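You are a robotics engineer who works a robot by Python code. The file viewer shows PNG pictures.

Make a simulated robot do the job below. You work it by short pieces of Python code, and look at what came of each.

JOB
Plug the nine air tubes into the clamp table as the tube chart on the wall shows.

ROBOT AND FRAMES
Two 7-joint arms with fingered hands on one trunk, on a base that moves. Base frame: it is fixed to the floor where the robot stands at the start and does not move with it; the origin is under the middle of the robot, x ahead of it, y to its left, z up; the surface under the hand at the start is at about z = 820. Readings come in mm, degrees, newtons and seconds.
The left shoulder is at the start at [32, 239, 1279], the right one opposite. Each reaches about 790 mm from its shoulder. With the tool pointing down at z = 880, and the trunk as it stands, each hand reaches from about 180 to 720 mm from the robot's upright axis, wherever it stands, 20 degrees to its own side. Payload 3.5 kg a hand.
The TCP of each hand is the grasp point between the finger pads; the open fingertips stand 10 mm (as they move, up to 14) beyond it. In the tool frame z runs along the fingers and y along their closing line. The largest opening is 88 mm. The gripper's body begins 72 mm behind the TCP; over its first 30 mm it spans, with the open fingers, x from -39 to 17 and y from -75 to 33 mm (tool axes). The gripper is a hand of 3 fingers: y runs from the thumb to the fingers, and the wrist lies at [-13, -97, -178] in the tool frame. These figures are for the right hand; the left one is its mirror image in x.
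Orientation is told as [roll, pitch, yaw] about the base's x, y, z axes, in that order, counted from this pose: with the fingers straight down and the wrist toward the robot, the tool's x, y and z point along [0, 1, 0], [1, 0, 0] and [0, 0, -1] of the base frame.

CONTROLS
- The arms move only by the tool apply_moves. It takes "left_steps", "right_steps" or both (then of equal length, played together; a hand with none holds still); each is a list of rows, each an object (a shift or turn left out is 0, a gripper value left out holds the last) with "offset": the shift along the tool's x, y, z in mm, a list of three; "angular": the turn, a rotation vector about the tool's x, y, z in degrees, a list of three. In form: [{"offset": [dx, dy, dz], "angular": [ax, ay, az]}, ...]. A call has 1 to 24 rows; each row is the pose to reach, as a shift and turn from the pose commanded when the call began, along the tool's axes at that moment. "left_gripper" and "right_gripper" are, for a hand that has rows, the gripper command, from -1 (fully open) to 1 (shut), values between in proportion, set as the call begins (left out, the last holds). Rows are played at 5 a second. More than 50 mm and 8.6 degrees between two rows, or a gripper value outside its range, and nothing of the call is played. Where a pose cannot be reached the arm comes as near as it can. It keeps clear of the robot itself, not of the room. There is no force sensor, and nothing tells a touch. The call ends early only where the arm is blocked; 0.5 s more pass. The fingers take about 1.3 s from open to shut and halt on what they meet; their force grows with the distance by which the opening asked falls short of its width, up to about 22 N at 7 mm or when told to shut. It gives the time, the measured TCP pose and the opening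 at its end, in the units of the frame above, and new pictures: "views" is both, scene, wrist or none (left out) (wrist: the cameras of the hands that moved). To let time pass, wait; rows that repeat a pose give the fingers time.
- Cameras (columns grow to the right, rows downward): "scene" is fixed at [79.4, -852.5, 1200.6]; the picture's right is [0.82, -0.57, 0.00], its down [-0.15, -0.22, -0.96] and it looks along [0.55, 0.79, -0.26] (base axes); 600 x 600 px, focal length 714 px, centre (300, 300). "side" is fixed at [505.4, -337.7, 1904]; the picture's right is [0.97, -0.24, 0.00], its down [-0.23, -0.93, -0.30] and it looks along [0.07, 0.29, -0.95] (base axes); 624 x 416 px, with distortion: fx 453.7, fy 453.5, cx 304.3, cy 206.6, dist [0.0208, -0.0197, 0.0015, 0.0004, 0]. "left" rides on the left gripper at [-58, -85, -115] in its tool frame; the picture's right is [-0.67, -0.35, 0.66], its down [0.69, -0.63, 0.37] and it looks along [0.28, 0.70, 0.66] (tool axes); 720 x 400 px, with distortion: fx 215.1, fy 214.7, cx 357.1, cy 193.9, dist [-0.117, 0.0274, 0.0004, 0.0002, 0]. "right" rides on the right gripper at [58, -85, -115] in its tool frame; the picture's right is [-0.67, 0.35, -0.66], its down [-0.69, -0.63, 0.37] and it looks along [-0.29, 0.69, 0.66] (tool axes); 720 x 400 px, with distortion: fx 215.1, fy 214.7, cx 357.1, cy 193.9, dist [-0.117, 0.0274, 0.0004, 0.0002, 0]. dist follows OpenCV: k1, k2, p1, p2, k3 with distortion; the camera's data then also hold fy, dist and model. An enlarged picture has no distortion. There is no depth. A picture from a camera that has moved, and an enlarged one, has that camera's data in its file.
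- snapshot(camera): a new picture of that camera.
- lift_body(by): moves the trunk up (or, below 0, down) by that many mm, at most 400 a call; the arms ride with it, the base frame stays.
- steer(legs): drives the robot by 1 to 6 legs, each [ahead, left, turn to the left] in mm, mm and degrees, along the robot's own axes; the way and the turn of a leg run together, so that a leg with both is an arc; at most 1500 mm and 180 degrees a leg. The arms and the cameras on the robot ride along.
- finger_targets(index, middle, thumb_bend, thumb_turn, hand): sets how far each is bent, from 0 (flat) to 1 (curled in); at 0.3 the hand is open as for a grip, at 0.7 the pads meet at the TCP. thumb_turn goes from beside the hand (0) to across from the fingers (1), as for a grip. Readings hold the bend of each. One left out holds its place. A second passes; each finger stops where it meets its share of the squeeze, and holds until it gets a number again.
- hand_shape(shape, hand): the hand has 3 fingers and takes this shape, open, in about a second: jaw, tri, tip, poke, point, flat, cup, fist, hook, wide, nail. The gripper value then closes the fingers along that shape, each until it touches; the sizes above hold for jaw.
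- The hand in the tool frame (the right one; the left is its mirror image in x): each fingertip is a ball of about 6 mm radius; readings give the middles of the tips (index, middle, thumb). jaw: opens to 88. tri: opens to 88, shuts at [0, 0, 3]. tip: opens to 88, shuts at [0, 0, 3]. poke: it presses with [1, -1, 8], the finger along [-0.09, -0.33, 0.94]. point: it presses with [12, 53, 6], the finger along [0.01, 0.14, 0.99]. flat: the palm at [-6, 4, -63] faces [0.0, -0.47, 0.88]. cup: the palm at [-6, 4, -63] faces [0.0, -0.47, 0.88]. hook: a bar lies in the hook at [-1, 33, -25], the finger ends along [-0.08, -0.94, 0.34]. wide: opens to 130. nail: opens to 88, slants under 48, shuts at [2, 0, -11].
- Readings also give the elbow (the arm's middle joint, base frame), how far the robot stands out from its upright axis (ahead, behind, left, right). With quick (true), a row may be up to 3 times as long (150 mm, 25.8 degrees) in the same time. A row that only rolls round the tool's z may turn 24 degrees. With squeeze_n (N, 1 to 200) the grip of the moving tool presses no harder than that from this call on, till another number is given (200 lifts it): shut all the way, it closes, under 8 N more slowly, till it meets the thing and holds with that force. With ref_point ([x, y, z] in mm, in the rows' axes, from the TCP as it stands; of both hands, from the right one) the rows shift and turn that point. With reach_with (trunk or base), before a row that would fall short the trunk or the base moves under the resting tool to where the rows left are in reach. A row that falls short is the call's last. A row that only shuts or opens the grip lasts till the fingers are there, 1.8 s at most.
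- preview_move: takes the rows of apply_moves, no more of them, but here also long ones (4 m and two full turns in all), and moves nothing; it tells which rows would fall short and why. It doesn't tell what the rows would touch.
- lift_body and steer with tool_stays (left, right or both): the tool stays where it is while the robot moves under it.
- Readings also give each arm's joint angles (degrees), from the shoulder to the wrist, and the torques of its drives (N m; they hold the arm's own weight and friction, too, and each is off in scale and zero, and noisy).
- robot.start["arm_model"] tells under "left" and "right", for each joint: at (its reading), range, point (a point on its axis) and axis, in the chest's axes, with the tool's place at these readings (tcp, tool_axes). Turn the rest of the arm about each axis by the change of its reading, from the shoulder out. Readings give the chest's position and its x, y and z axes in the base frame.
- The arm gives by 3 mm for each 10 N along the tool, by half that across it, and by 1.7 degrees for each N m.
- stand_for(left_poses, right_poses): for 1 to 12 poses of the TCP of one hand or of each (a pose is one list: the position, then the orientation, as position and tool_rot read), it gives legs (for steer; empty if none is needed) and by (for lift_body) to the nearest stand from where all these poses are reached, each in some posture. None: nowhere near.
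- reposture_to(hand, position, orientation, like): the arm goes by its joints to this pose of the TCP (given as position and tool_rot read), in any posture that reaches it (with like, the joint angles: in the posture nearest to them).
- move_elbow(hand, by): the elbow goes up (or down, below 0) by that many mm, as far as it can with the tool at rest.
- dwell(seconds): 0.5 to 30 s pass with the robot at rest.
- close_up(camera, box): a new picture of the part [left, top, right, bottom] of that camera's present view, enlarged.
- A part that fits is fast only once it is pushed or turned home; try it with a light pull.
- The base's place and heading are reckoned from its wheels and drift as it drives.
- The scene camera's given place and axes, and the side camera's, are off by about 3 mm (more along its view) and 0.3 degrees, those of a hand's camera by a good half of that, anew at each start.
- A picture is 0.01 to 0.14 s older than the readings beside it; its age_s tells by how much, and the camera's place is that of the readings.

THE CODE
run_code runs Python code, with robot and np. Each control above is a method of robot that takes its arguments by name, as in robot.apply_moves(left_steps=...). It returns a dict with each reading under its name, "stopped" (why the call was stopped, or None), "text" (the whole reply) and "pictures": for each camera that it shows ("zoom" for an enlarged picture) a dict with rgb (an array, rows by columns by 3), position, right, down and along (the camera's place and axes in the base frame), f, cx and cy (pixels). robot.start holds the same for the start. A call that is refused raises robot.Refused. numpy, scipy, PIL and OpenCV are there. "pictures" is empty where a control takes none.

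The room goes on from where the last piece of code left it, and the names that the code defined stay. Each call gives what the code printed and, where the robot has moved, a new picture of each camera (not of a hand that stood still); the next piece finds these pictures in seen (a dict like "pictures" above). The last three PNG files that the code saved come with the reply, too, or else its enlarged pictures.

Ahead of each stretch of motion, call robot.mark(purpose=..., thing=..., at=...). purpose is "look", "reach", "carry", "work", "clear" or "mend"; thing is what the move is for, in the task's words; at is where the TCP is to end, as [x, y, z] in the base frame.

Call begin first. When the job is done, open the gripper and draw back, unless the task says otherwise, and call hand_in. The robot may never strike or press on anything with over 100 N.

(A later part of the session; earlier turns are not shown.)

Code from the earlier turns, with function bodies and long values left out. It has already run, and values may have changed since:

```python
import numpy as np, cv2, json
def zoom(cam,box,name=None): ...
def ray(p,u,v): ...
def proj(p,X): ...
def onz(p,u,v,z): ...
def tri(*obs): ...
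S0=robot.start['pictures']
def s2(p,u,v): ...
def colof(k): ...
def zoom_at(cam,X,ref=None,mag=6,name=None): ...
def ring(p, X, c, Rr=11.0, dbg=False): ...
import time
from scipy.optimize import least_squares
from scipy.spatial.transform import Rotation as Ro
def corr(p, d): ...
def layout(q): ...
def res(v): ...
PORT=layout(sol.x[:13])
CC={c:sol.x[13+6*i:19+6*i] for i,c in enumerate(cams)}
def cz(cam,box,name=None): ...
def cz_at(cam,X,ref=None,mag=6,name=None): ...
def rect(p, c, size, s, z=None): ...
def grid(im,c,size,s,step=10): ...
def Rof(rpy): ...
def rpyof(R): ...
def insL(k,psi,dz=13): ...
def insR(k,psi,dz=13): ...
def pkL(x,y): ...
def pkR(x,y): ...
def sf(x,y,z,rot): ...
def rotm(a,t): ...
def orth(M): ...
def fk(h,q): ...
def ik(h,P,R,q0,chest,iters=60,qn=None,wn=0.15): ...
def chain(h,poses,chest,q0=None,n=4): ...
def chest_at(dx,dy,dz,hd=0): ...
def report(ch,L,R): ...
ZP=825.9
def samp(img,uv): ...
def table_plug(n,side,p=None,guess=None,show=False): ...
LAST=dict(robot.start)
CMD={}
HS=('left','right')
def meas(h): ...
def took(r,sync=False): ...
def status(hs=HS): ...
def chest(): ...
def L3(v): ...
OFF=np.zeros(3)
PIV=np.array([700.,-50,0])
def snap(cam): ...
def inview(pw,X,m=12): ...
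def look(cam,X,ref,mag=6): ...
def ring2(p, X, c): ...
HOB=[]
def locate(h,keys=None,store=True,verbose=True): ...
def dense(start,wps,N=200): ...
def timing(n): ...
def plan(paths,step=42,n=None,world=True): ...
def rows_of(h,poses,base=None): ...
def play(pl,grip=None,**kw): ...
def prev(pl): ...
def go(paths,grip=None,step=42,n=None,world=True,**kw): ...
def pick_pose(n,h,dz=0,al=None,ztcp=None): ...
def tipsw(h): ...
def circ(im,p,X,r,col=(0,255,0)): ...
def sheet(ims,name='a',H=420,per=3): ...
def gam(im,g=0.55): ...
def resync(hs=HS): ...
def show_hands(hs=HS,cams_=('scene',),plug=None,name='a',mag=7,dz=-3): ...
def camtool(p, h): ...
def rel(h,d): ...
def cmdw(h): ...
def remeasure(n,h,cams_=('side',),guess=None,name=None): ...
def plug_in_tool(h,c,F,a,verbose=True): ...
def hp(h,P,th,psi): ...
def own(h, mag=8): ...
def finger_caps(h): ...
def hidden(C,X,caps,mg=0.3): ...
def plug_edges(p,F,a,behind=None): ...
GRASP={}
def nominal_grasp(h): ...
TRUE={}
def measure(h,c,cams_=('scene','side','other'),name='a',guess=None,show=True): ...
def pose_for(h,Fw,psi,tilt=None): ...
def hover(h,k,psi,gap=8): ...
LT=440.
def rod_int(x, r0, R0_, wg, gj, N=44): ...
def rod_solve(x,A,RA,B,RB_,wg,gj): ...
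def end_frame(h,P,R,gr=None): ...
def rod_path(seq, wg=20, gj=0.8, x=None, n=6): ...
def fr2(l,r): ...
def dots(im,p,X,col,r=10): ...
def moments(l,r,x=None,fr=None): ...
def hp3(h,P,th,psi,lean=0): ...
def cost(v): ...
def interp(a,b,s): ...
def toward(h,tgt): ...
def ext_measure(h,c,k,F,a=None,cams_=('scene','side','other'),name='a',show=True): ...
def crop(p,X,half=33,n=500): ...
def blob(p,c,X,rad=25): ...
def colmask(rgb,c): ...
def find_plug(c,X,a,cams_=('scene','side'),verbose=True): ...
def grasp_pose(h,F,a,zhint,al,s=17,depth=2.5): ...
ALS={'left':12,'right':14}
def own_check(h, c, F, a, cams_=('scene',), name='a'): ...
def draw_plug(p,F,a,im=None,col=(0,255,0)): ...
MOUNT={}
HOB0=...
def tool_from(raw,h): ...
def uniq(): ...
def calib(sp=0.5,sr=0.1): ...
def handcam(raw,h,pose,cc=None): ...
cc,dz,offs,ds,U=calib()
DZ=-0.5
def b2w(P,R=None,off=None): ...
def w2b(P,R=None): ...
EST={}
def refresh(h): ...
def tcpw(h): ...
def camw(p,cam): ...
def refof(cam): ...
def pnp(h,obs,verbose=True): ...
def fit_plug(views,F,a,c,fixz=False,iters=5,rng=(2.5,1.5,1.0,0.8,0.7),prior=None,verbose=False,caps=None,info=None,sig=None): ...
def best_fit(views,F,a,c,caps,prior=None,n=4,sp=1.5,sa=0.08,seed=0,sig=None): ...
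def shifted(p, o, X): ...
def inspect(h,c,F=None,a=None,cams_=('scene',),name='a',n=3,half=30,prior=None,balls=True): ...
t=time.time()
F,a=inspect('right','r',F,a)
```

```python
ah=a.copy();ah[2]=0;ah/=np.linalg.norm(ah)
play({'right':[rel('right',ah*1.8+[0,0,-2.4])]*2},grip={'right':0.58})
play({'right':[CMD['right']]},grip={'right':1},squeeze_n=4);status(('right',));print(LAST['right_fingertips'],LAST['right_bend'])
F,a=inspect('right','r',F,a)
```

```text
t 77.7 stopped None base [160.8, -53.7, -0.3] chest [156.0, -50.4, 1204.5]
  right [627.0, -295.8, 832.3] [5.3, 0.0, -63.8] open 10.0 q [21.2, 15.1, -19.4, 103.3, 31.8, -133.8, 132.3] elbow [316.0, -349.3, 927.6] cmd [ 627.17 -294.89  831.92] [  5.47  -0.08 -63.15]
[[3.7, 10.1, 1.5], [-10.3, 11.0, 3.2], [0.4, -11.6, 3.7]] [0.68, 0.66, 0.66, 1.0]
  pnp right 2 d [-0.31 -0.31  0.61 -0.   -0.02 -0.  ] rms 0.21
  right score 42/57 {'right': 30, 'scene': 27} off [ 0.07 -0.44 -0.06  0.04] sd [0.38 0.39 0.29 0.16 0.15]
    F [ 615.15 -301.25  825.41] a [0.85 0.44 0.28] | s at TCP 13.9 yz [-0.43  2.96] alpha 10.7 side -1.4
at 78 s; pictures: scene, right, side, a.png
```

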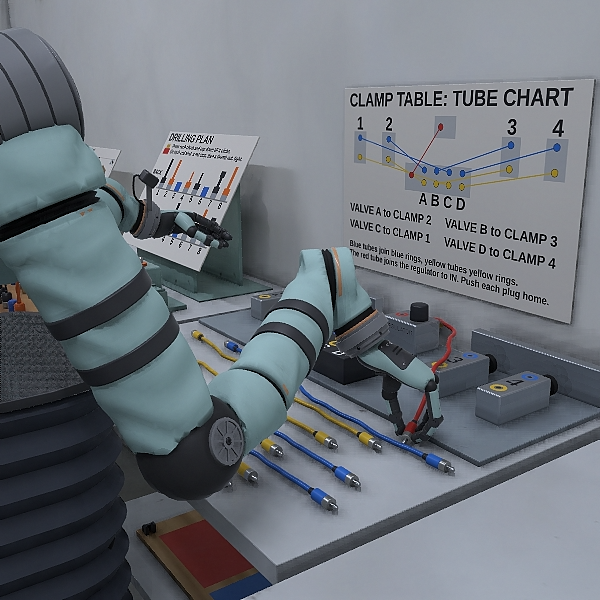

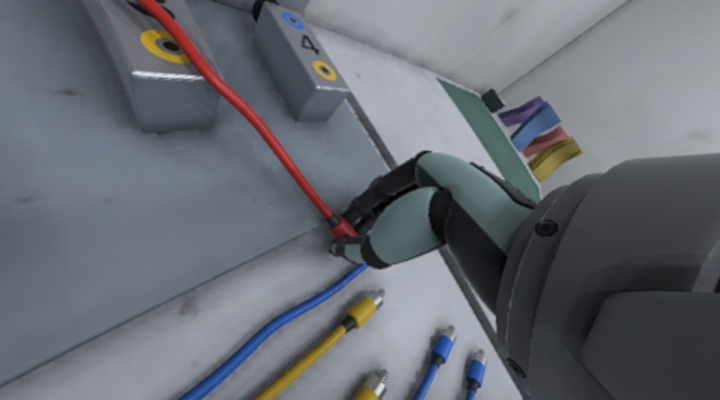

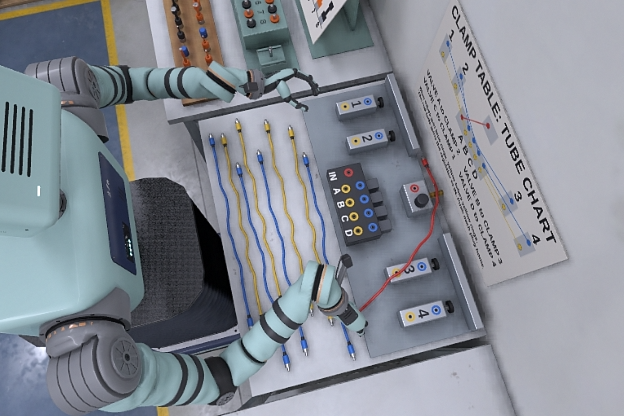

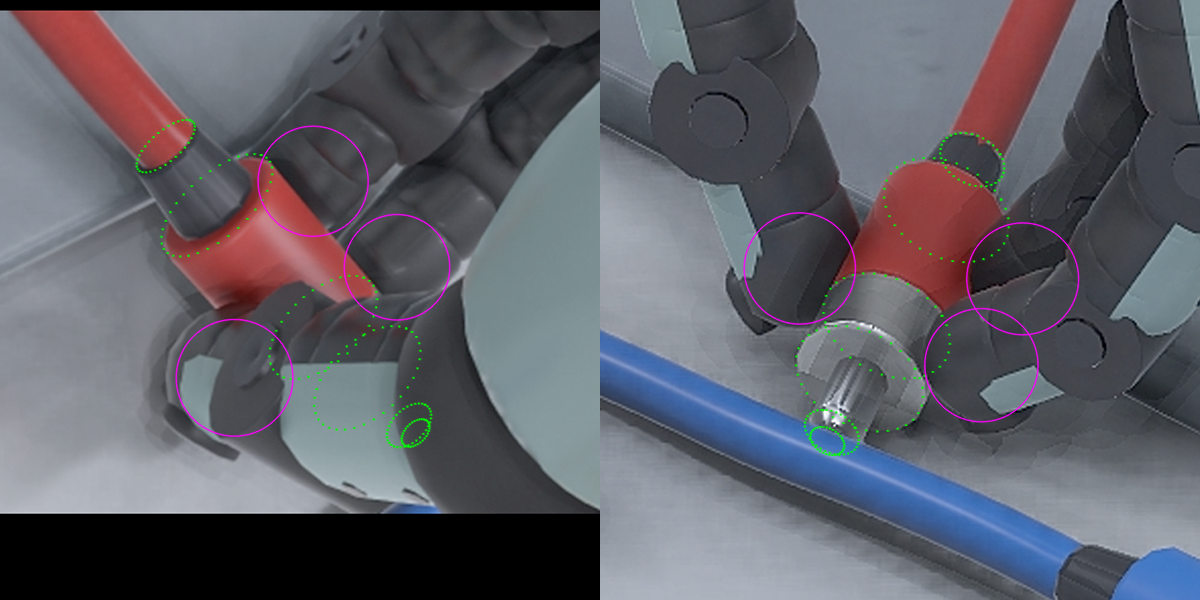

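```python
O1=own('right')
play({'right':[rel('right',[0,0,d]) for d in(4,10,18)]},grip={'right':1},squeeze_n=18);status(('right',));print(LAST['right_fingertips'],LAST['right_bend'])
F,a=inspect('right','r');sheet([gam(O1['rgb'],.7),gam(own('right')['rgb'],.7)],'b',H=400)
```

```text
t 79.4 stopped None base [160.8, -53.7, -0.3] chest [157.7, -50.9, 1203.3]
  right [627.7, -294.3, 849.1] [5.4, 0.1, -63.7] open 9.1 q [21.6, 13.2, -17.1, 105.5, 32.4, -137.4, 131.2] elbow [316.3, -343.7, 926.1] cmd [ 627.17 -294.89  849.92] [  5.47  -0.08 -63.15]
[[5.3, 9.8, 3.1], [-9.9, 11.2, 3.5], [0.8, -9.8, 1.9]] [0.67, 0.66, 0.67, 1.0]
  pnp right 3 d [ 0.17 -0.24  0.12 -0.01 -0.01  0.03] rms 0.22
  right score 45/53 {'right': 30, 'scene': 23} off [ 0.06 -0.01  0.01  0.02] sd [0.39 0.39 0.29 0.14 0.14]
    F [ 617.88 -300.84  841.35] a [0.85 0.43 0.3 ] | s at TCP 13.4 yz [1.25 3.31] alpha 12.1 side -0.4
at 79 s; pictures: scene, right, side, a.png, b.png
```

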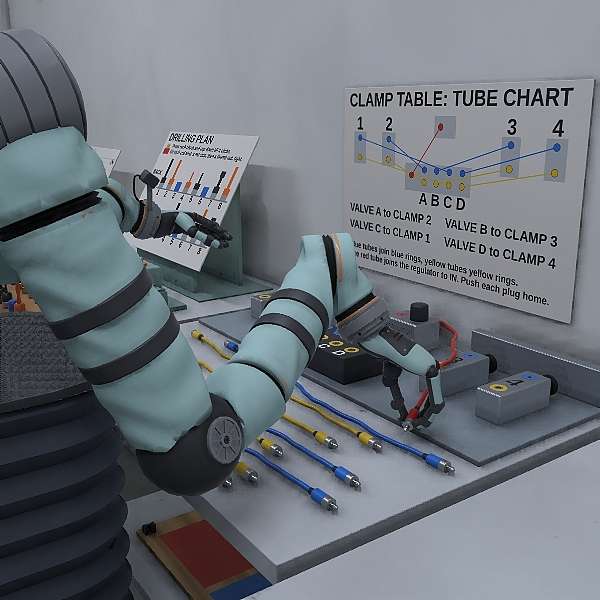

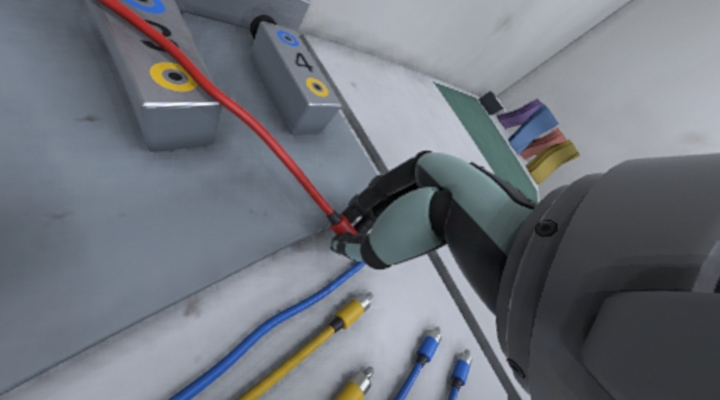

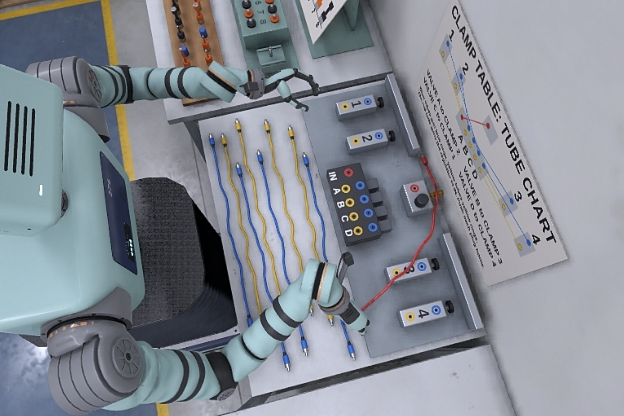

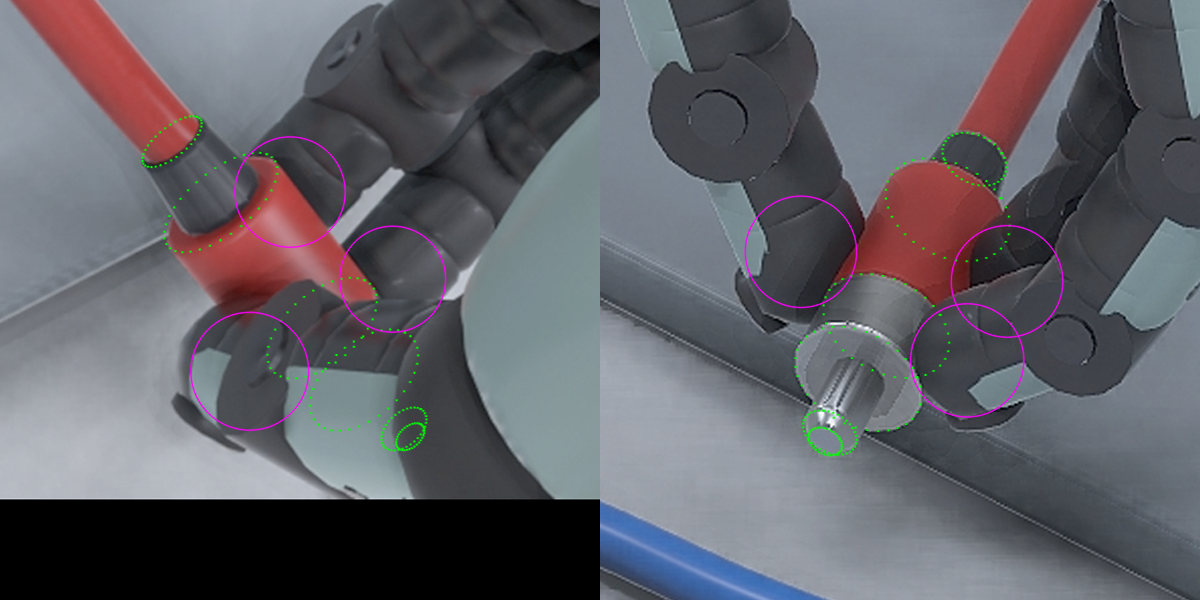

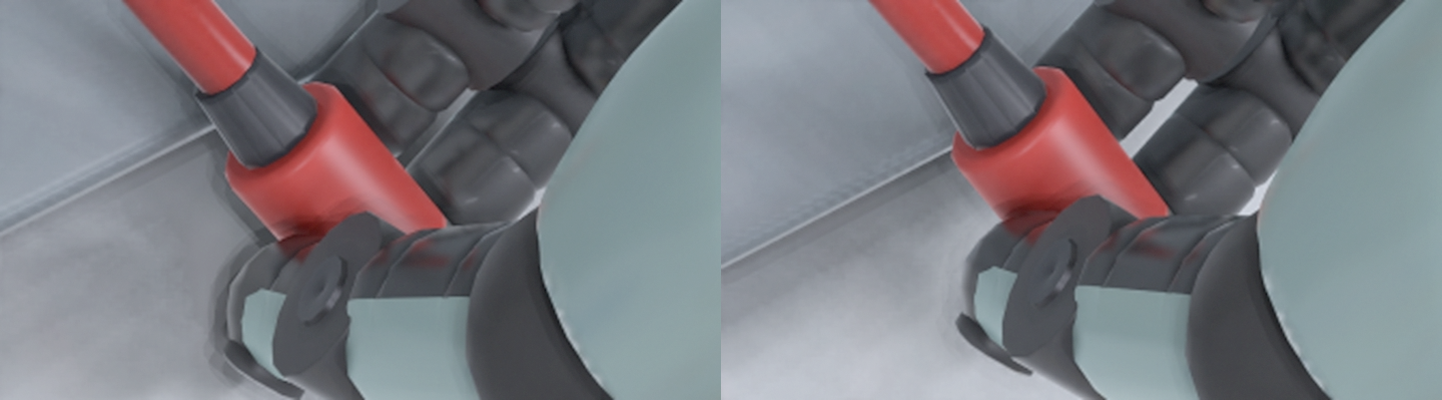

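```python
ALS['right']=12
pl=plan({'right':[hp('right',[640,-288,920],18,56),hp('right',[665,-265,1020],18,45)]},step=32);prev(pl);play(pl);status(('right',))
sheet([gam(cz('side',[325,130,485,320])['rgb'],0.8),gam(cz('scene',[300,200,520,420])['rgb'],0.8)],'a',H=620)
```

```text
7 rows; every row is in reach
right fingertips at the last pose, as now bent (base frame): [[676.0, -269.0, 1018.0], [667.0, -279.0, 1017.0], [658.0, -258.0, 1019.0]]
t 81.3 stopped None base [160.8, -53.7, -0.3] chest [158.1, -50.6, 1203.0]
  right [665.9, -266.4, 1019.5] [5.9, 0.1, -45.4] open 9.1 q [40.8, -0.1, 0.6, 113.2, 45.7, -163.8, 113.0] elbow [402.4, -265.7, 971.9] cmd [ 664.32 -265.28 1020.5 ] [  6.     0.   -44.86]
at 81 s; pictures: scene, right, side, a.png
```

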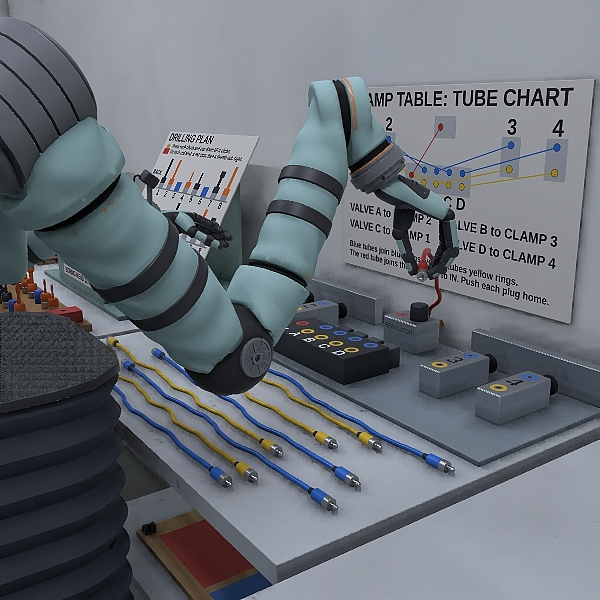

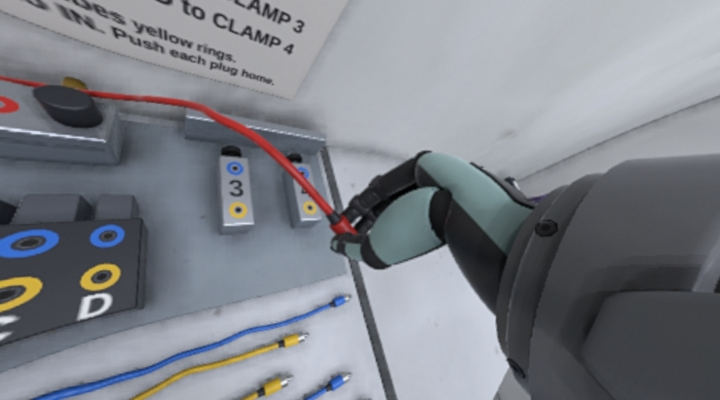

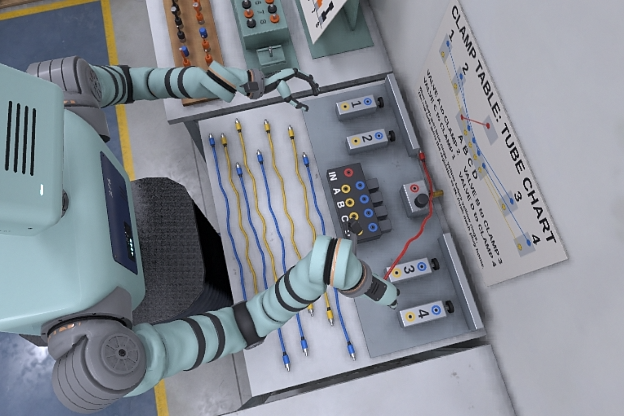

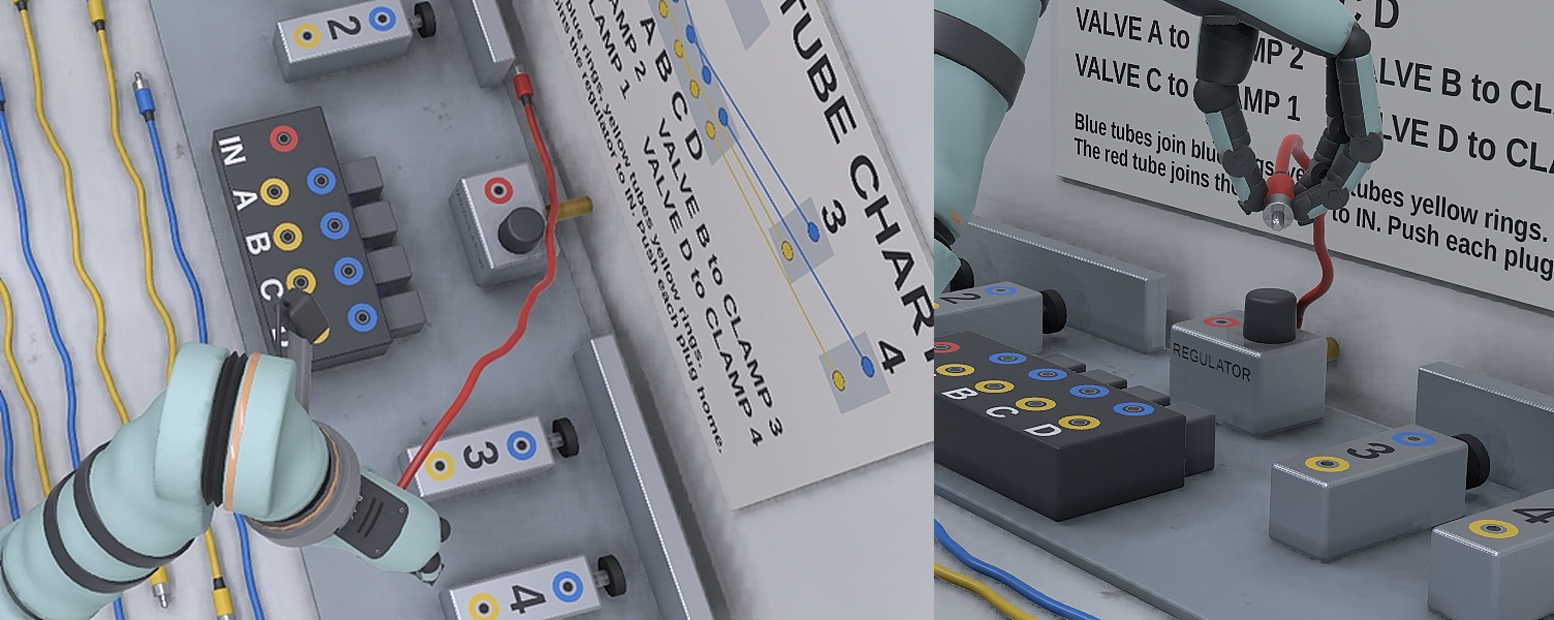

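```python
def cant(th,wg,mt,N=44):
    # planar heavy cantilever; th deg above horizontal; mt = plug weight / tube weight
    s=(np.arange(N)+.5)/N;from scipy.optimize import minimize
    def E(p):
        ang=np.r_[np.radians(th),p];d=np.diff(ang);w=np.r_[2,np.ones(N-1)]
        z=np.cumsum(np.sin(p))/N
        return 0.5*N*(w*d**2).sum()+wg*(z-0.5*np.sin(p)/N).mean()+wg*mt*(z[-1]+np.sin(p[-1])*0.04)
    p=minimize(E,np.radians(th)-2*s,method='BFGS').x
    return np.cumsum(np.cos(p))/N*LT,np.cumsum(np.sin(p))/N*LT,np.degrees(p[-1])
for wg,mt in((6,0.5),(12,0.5),(12,1.0),(25,0.5),(25,1)):
    print(wg,mt,[(th,)+tuple(int(v) for v in(lambda o:(o[0][-1],o[1][-1],o[2]))(cant(th,wg,mt))) for th in(18,45,60,75,90)])
for th,ps,P in((50,35,[670,-215,1100]),(60,30,[670,-190,1150]),(60,10,[660,-170,1180]),(70,20,[660,-170,1180])):
    print(th,ps,P);prev(plan({'right':[hp('right',P,th,ps)]},step=32))
```

```text
6 0.5 [(18, 287, -283, -66), (45, 329, -199, -58), (60, 344, -144, -53), (75, 352, -82, -47), (90, 350, -11, -39)]
12 0.5 [(18, 199, -342, -81), (45, 230, -291, -78), (60, 243, -260, -77), (75, 252, -226, -75), (90, 257, -191, -72)]
12 1.0 [(18, 160, -360, -86), (45, 185, -320, -85), (60, 194, -295, -84), (75, 201, -269, -83), (90, 204, -243, -83)]
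25 0.5 [(18, 131, -376, -88), (45, 151, -344, -87), (60, 159, -324, -87), (75, 165, -303, -86), (90, 168, -281, -86)]
25 1 [(18, 108, -386, -89), (45, 124, -359, -89), (60, 130, -343, -89), (75, 134, -326, -89), (90, 136, -308, -88)]
50 35 [670, -215, 1100]
8 rows; every row is in reach
right fingertips at the last pose, as now bent (base frame): [[682.0, -217.0, 1101.0], [676.0, -226.0, 1093.0], [663.0, -208.0, 1100.0]]
60 30 [670, -190, 1150]
10 rows; every row is in reach
right fingertips at the last pose, as now bent (base frame): [[682.0, -191.0, 1152.0], [678.0, -200.0, 1142.0], [663.0, -184.0, 1150.0]]
60 10 [660, -170, 1180]
11 rows; right hand would fall short: row 7, 8, 9, 10, 11 (row 7: the arm would meet the robot's body; short by 18.0 mm and 5.0 degrees; another posture of the arm reaches the last pose; with reach_with the robot looks for a place from which the rows are in reach)
right fingertips at the last pose, as now bent (base frame): [[671.0, -167.0, 1182.0], [671.0, -176.0, 1172.0], [651.0, -167.0, 1180.0]]
70 20 [660, -170, 1180]
12 rows; every row is in reach
right fingertips at the last pose, as now bent (base frame): [[672.0, -169.0, 1183.0], [670.0, -177.0, 1172.0], [652.0, -165.0, 1181.0]]
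at 81 s; pictures: scene, side
```

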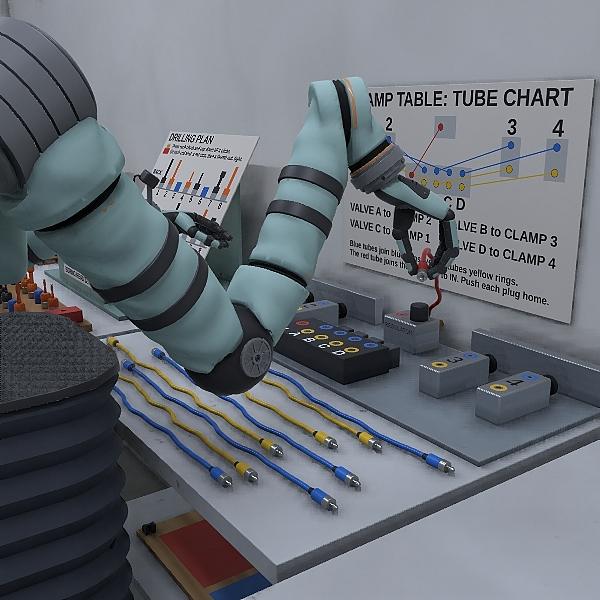

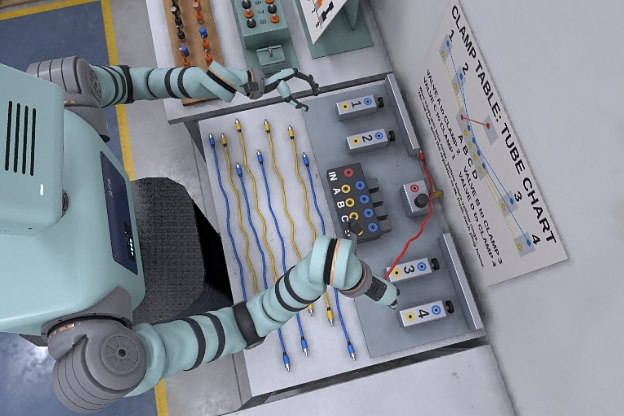

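```python
pl=plan({'right':[hp('right',[700,-205,1095],40,40),hp('right',[730,-140,1190],62,33)]},step=28);prev(pl);play(pl);status(('right',))
sheet([gam(cz('side',[325,110,485,300])['rgb'],0.8),gam(cz('scene',[250,70,550,370])['rgb'],0.8)],'a',H=620)
```

```text
11 rows; every row is in reach
right fingertips at the last pose, as now bent (base frame): [[742.0, -142.0, 1193.0], [738.0, -150.0, 1182.0], [724.0, -134.0, 1190.0]]
t 83.9 stopped None base [160.8, -53.7, -0.3] chest [159.0, -51.5, 1203.1]
  right [730.9, -140.6, 1192.4] [49.9, 0.3, -33.1] open 8.2 q [57.2, 12.8, -4.5, 112.2, 57.7, -126.4, 124.0] elbow [467.6, -306.7, 1047.9] cmd [ 729.01 -140.12 1190.5 ] [ 50.     0.   -32.86]
at 85 s; pictures: scene, right, side, a.png
```

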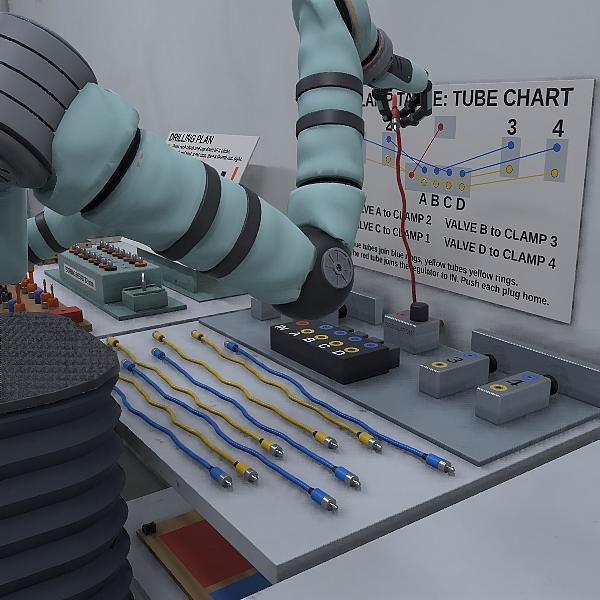

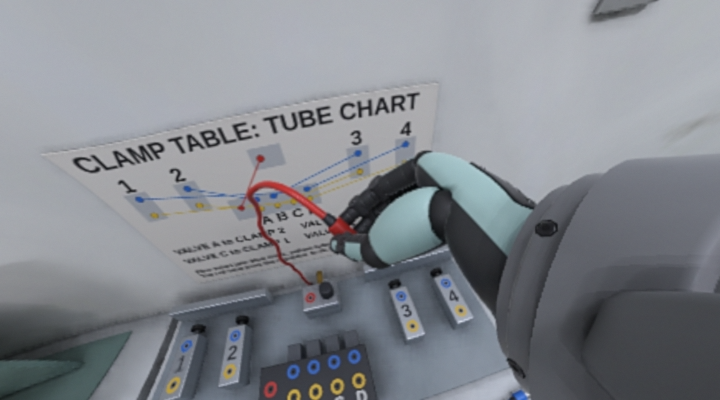

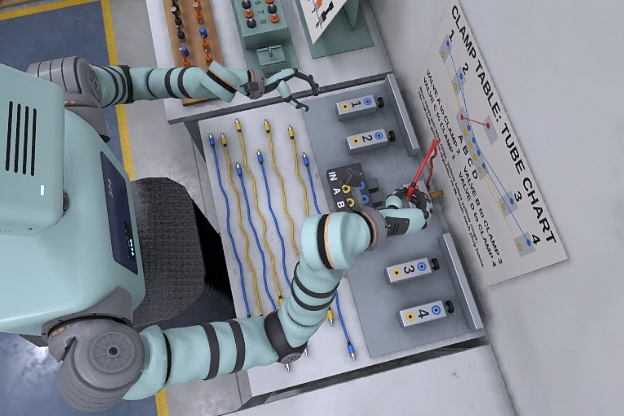

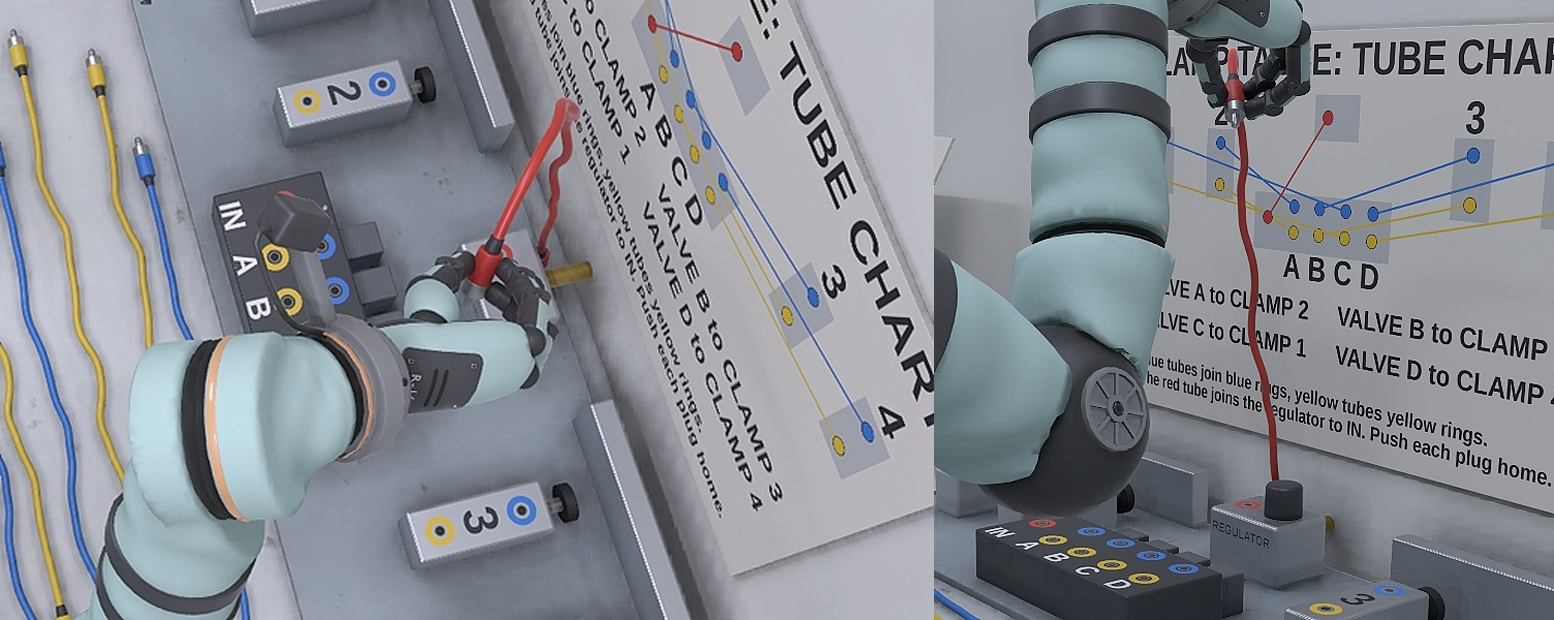

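```python
pl=plan({'right':[hp('right',[785,-135,1315],72,33)]},step=22);prev(pl);play(pl);status(('right',))
sheet([gam(cz('side',[325,80,515,300])['rgb'],0.8),gam(cz('scene',[220,0,580,360])['rgb'],0.8)],'a',H=620)
```

```text
8 rows; every row is in reach
right fingertips at the last pose, as now bent (base frame): [[793.0, -134.0, 1318.0], [788.0, -140.0, 1306.0], [784.0, -132.0, 1313.0]]
t 90.1 stopped None base [160.8, -53.7, -0.3] chest [159.1, -51.6, 1203.1]
  right [785.4, -135.9, 1315.3] [60.1, 0.1, -33.3] open 0.1 q [74.8, 15.3, 1.4, 94.1, 55.6, -114.8, 119.5] elbow [508.0, -291.4, 1139.6] cmd [ 784.   -134.98 1315.5 ] [ 60.     0.   -32.86]
at 92 s; pictures: scene, right, side, a.png
```

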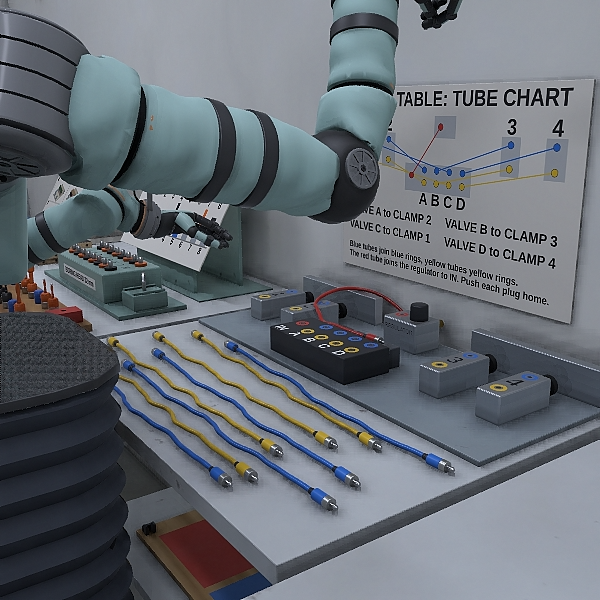

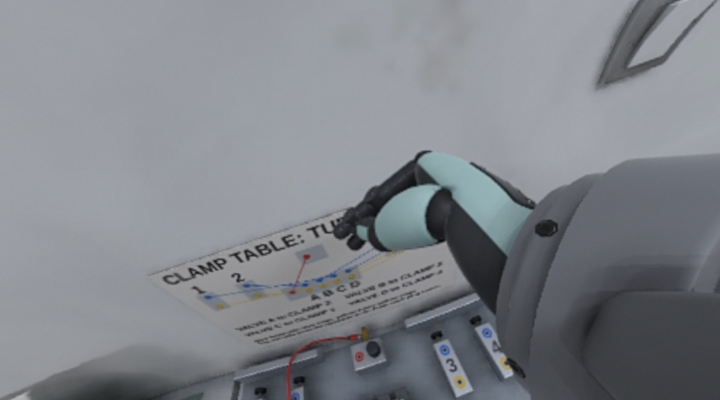

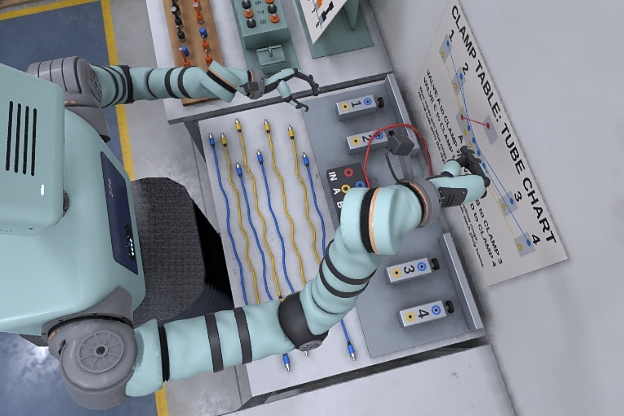

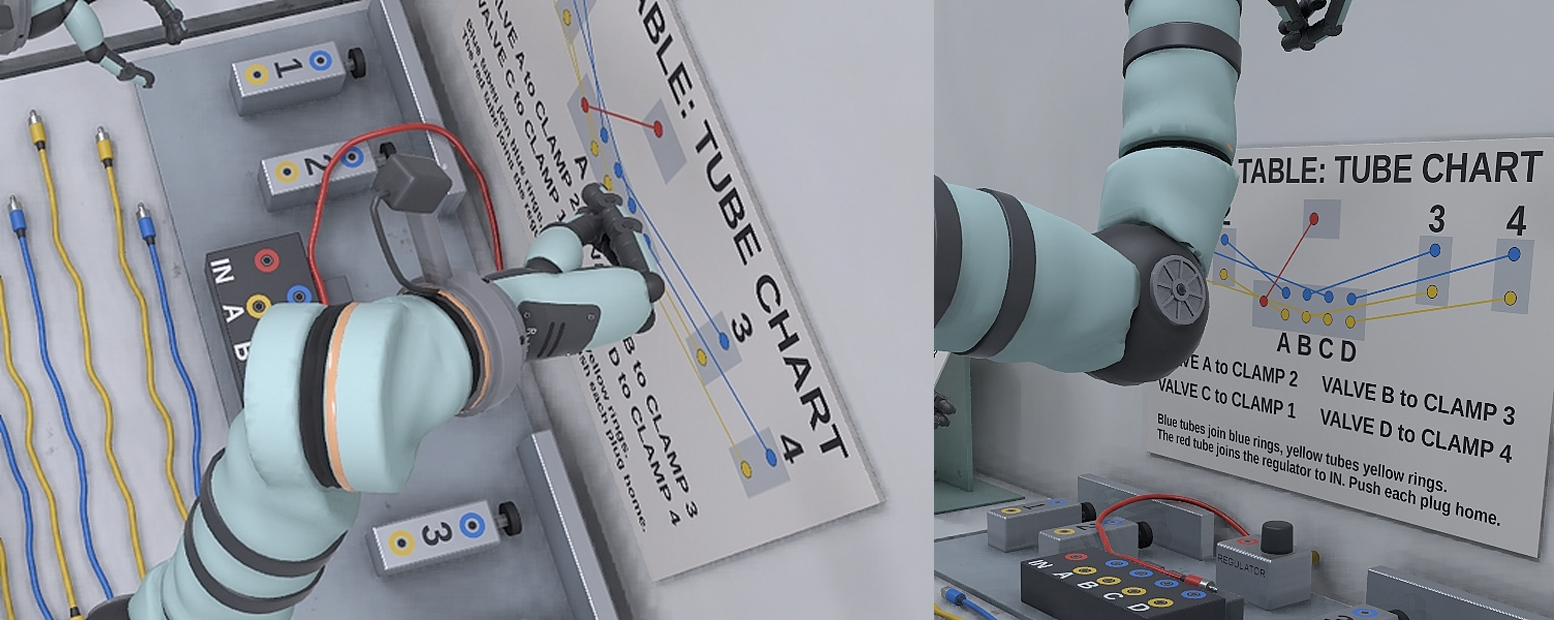

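```python
rr=refof('right');ll=refof('left')
i1=look('right',[885,-40,850],rr,8)[1];i2=look('left',[885,-40,850],ll,8)[1];i3=look('scene',[770,-80,865],refof('scene'),6)[1];i4=look('left',[770,-80,865],ll,5)[1]
sheet([gam(i['rgb'],0.7) for i in(i1,i2,i3,i4)],'a',H=480,per=2)
```

```text
at 92 s; pictures: a.png
```

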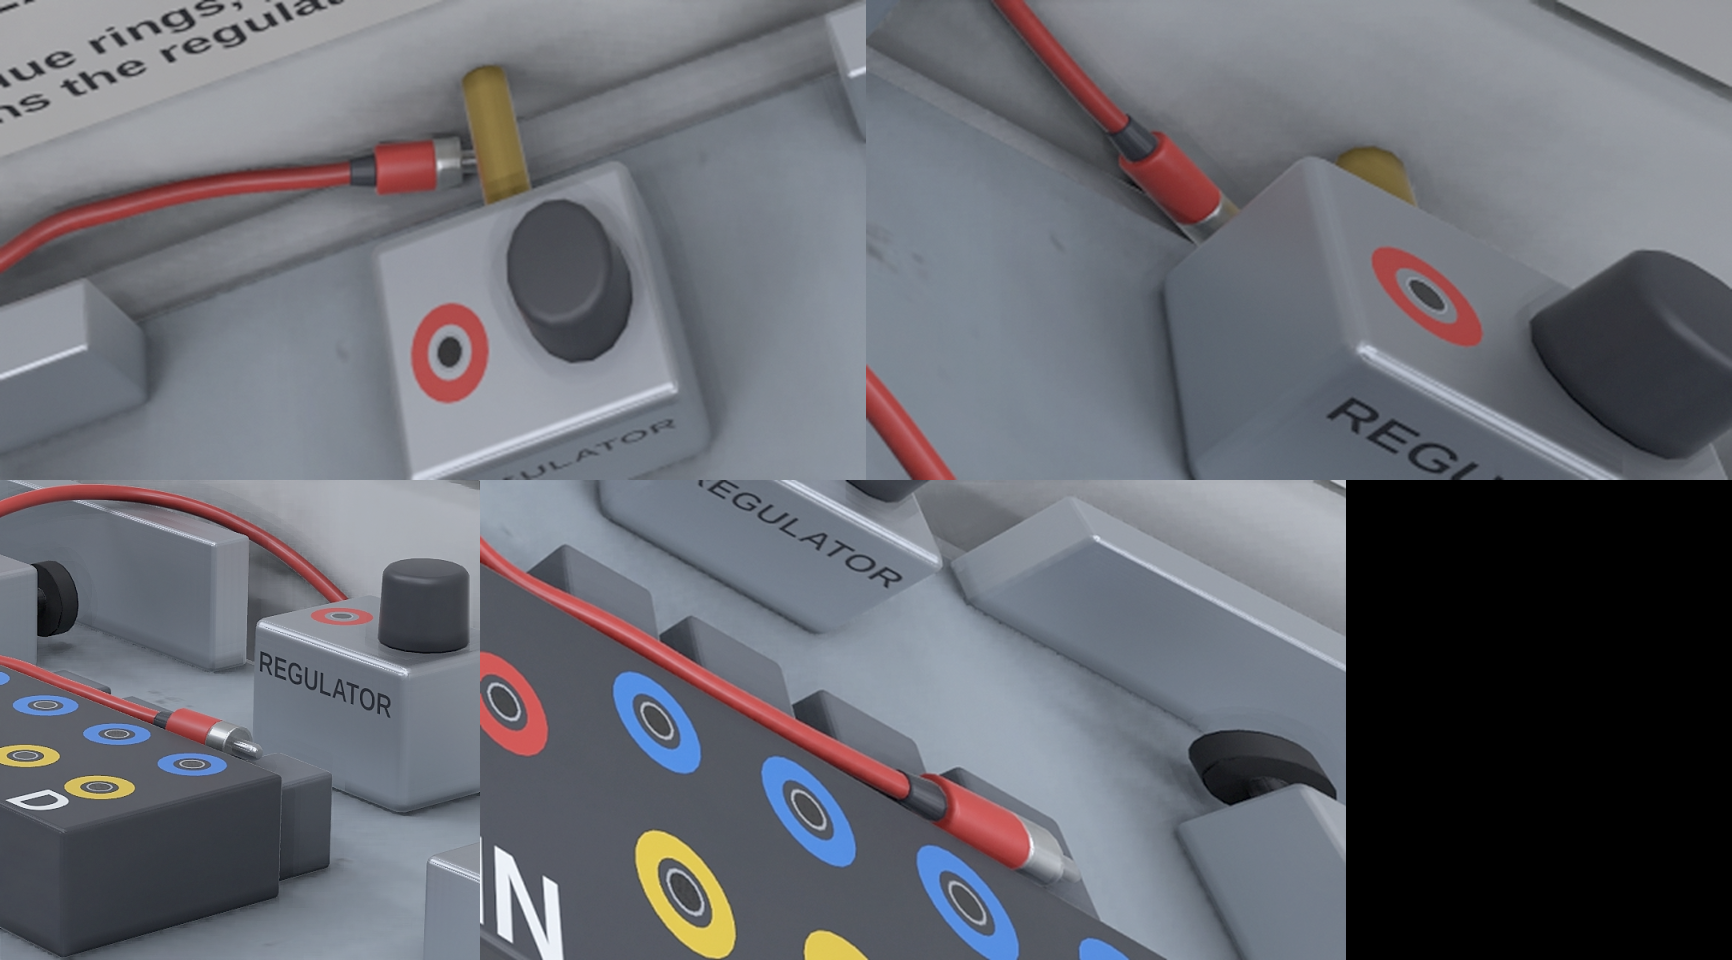

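```python
from scipy.ndimage import distance_transform_edt, map_coordinates
def tube_points(c,views,box,step=2.0,thr=0.12,need=None):
    # voxels whose projection is on the tube colour in all (or `need`) views
    g=[np.arange(box[i][0],box[i][1],step) for i in range(3)];X=np.stack(np.meshgrid(*g,indexing='ij'),-1).reshape(-1,3);cnt=np.zeros(len(X),int)
    need=need or len(views);alive=np.arange(len(X))
    for j,p in enumerate(views):
        m=cv2.GaussianBlur(colmask(p['rgb'],c),(0,0),0.8)>thr;uv=np.atleast_2d(proj(p,X[alive]));Hh,W=m.shape
        fr=((X[alive]-p['position'])@p['along'])>0.3*np.linalg.norm(X[alive]-p['position'],axis=1)
        ok=fr&(uv[:,0]>0)&(uv[:,0]<W-1)&(uv[:,1]>0)&(uv[:,1]<Hh-1);hit=np.zeros(len(alive),bool);hit[ok]=m[uv[ok,1].astype(int),uv[ok,0].astype(int)]
        cnt[alive]+=hit;alive=alive[cnt[alive]+(len(views)-1-j)>=need]
    return X[alive]
def clusters(X,r=12):
    out=[];X=X.copy()
    while len(X):
        d=np.linalg.norm(X-X[0],axis=1);m=X[d<r].mean(0);d=np.linalg.norm(X-m,axis=1);sel=(d<r);sel[0]=True;out.append((X[sel].mean(0),sel.sum()));X=X[~sel]
    return out
vs=[cz('side',[340,100,460,200]),cz('scene',[300,260,440,360]),look('left',[810,90,885],refof('left'),2.5)[1]]
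X=tube_points('r',vs,[(700,925),(0,180),(850,930)])
np.set_printoptions(precision=0)
for m,n in clusters(X): print(m,n)
ims=[]
for p in vs:
    im=gam(p['rgb'],0.8);dots(im,p,np.array([m for m,n in clusters(X)]),(0,255,0),30);ims.append(im)
sheet(ims,'a',H=480,per=2);np.set_printoptions(precision=2)
```

```text
[713.  36. 866.] 57
[714.  45. 865.] 3
[745.   7. 867.] 64
[745.  26. 866.] 43
[749.  42. 866.] 67
[756.  56. 867.] 98
[764.  71. 869.] 106
[772.  86. 871.] 103
[779. 100. 871.] 85
[789. 112. 873.] 75
[804. 121. 876.] 68
[820. 124. 880.] 79
[838. 124. 883.] 78
[856. 123. 884.] 69
[874. 120. 883.] 82
[889. 111. 882.] 88
[898.  96. 880.] 101
[905.  79. 876.] 90
[911.  63. 870.] 92
[912.  41. 862.] 94
[910.  52. 868.] 4
[913.  21. 853.] 37
[914.  30. 856.] 14
at 92 s; pictures: a.png
```

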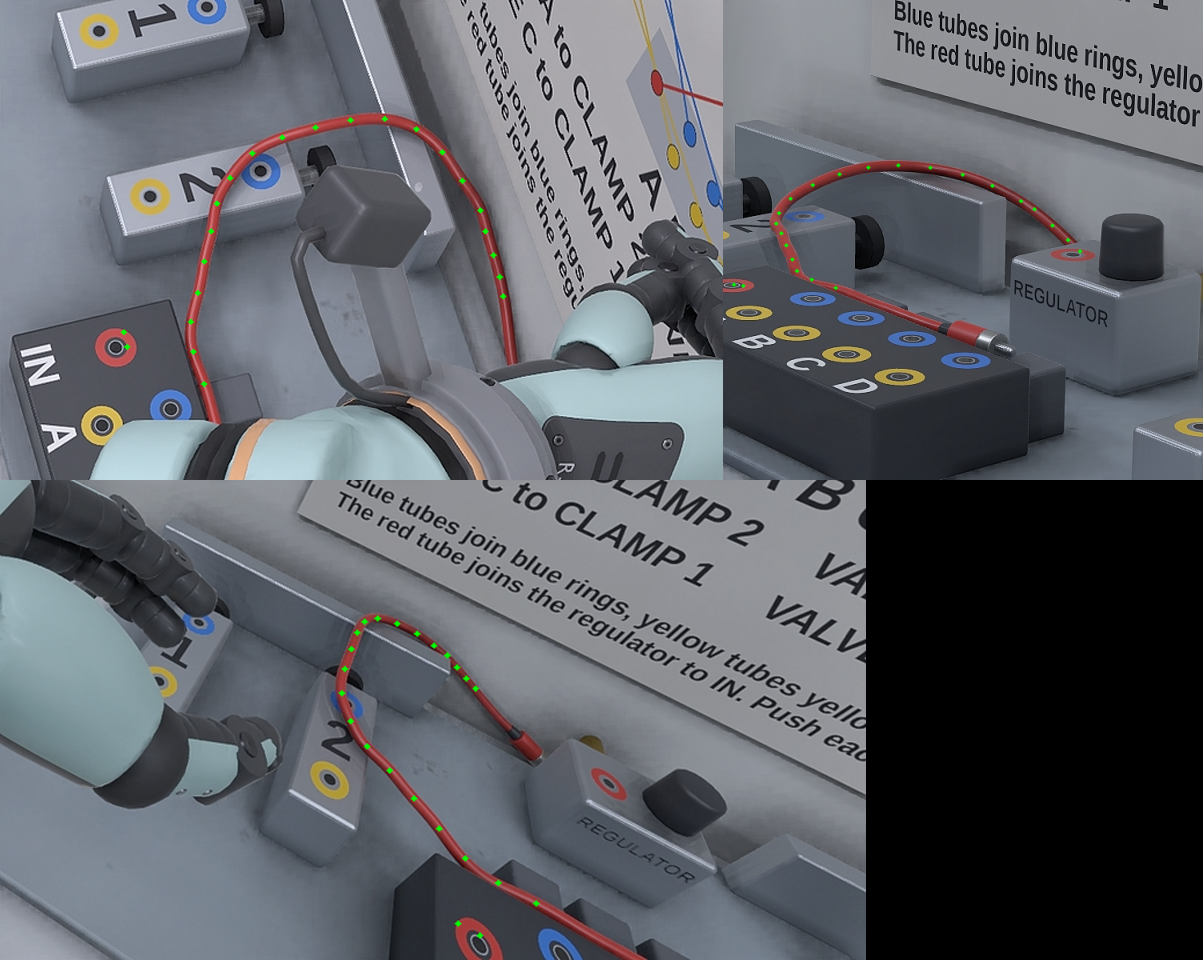

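```python
resync()
Rring=Rof([0,0,-27]);Pring=np.array([759.5,63,857])
robot.mark(purpose='mend',thing='red tube',at=L3(Pring))
cur=cmdw('left')
pl=plan({'left':[(np.array([735,95,950.]),interp(cur,(Pring,Rring),0.8)[1]),(Pring+[0,0,40],Rring)],'right':[hp('right',[690,-185,1150],78,40),hp('right',[620,-200,1000],85,45)]},step=42);prev(pl)
play(pl,grip={'left':0.42,'right':0.25});status()
(P,R),fix=pnp('left',locate('left',verbose=False));TRUE['left']=(P,R)
vs=[fix(look('left',[759,63,875],refof('left'),3)[1]),look('scene',[759,63,875],refof('scene'),6)[1]]
ims=[]
for p in vs:
    im=gam(p['rgb'],0.75);dots(im,p,[[756,56,867],[764,71,869],[749,42,866]],(0,255,0),30);ims.append(im)
sheet(ims,'a',H=500)
```

```text
14 rows; every row is in reach
left fingertips at the last pose, as now bent (base frame): [[779.0, 49.0, 894.0], [785.0, 62.0, 894.0], [738.0, 75.0, 895.0]]
right fingertips at the last pose, as now bent (base frame): [[618.0, -198.0, 1006.0], [616.0, -201.0, 992.0], [625.0, -209.0, 1001.0]]
t 96.3 stopped None base [160.8, -53.7, -0.3] chest [158.1, -52.2, 1203.4]
  left [758.5, 66.6, 899.3] [0.3, -0.1, -26.7] open 26.1 q [58.3, 37.8, -51.7, 80.4, 67.8, -66.8, 41.7] elbow [461.2, 306.0, 1083.1] cmd [758.01  62.96 897.5 ] [  0.     0.   -26.86]
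  right [621.2, -201.3, 1000.9] [72.9, 0.0, -44.5] open 32.3 q [-0.1, 16.4, -16.4, 133.9, 6.5, -59.2, 117.9] elbow [199.4, -368.0, 909.5] cmd [ 619.16 -200.39 1000.5 ] [ 73.     0.   -44.86]
  pnp left 12 d [ 0.54 -1.71 -0.78 -0.01  0.04 -0.01] rms 0.22
at 96 s; pictures: scene, right, left, side, a.png
```

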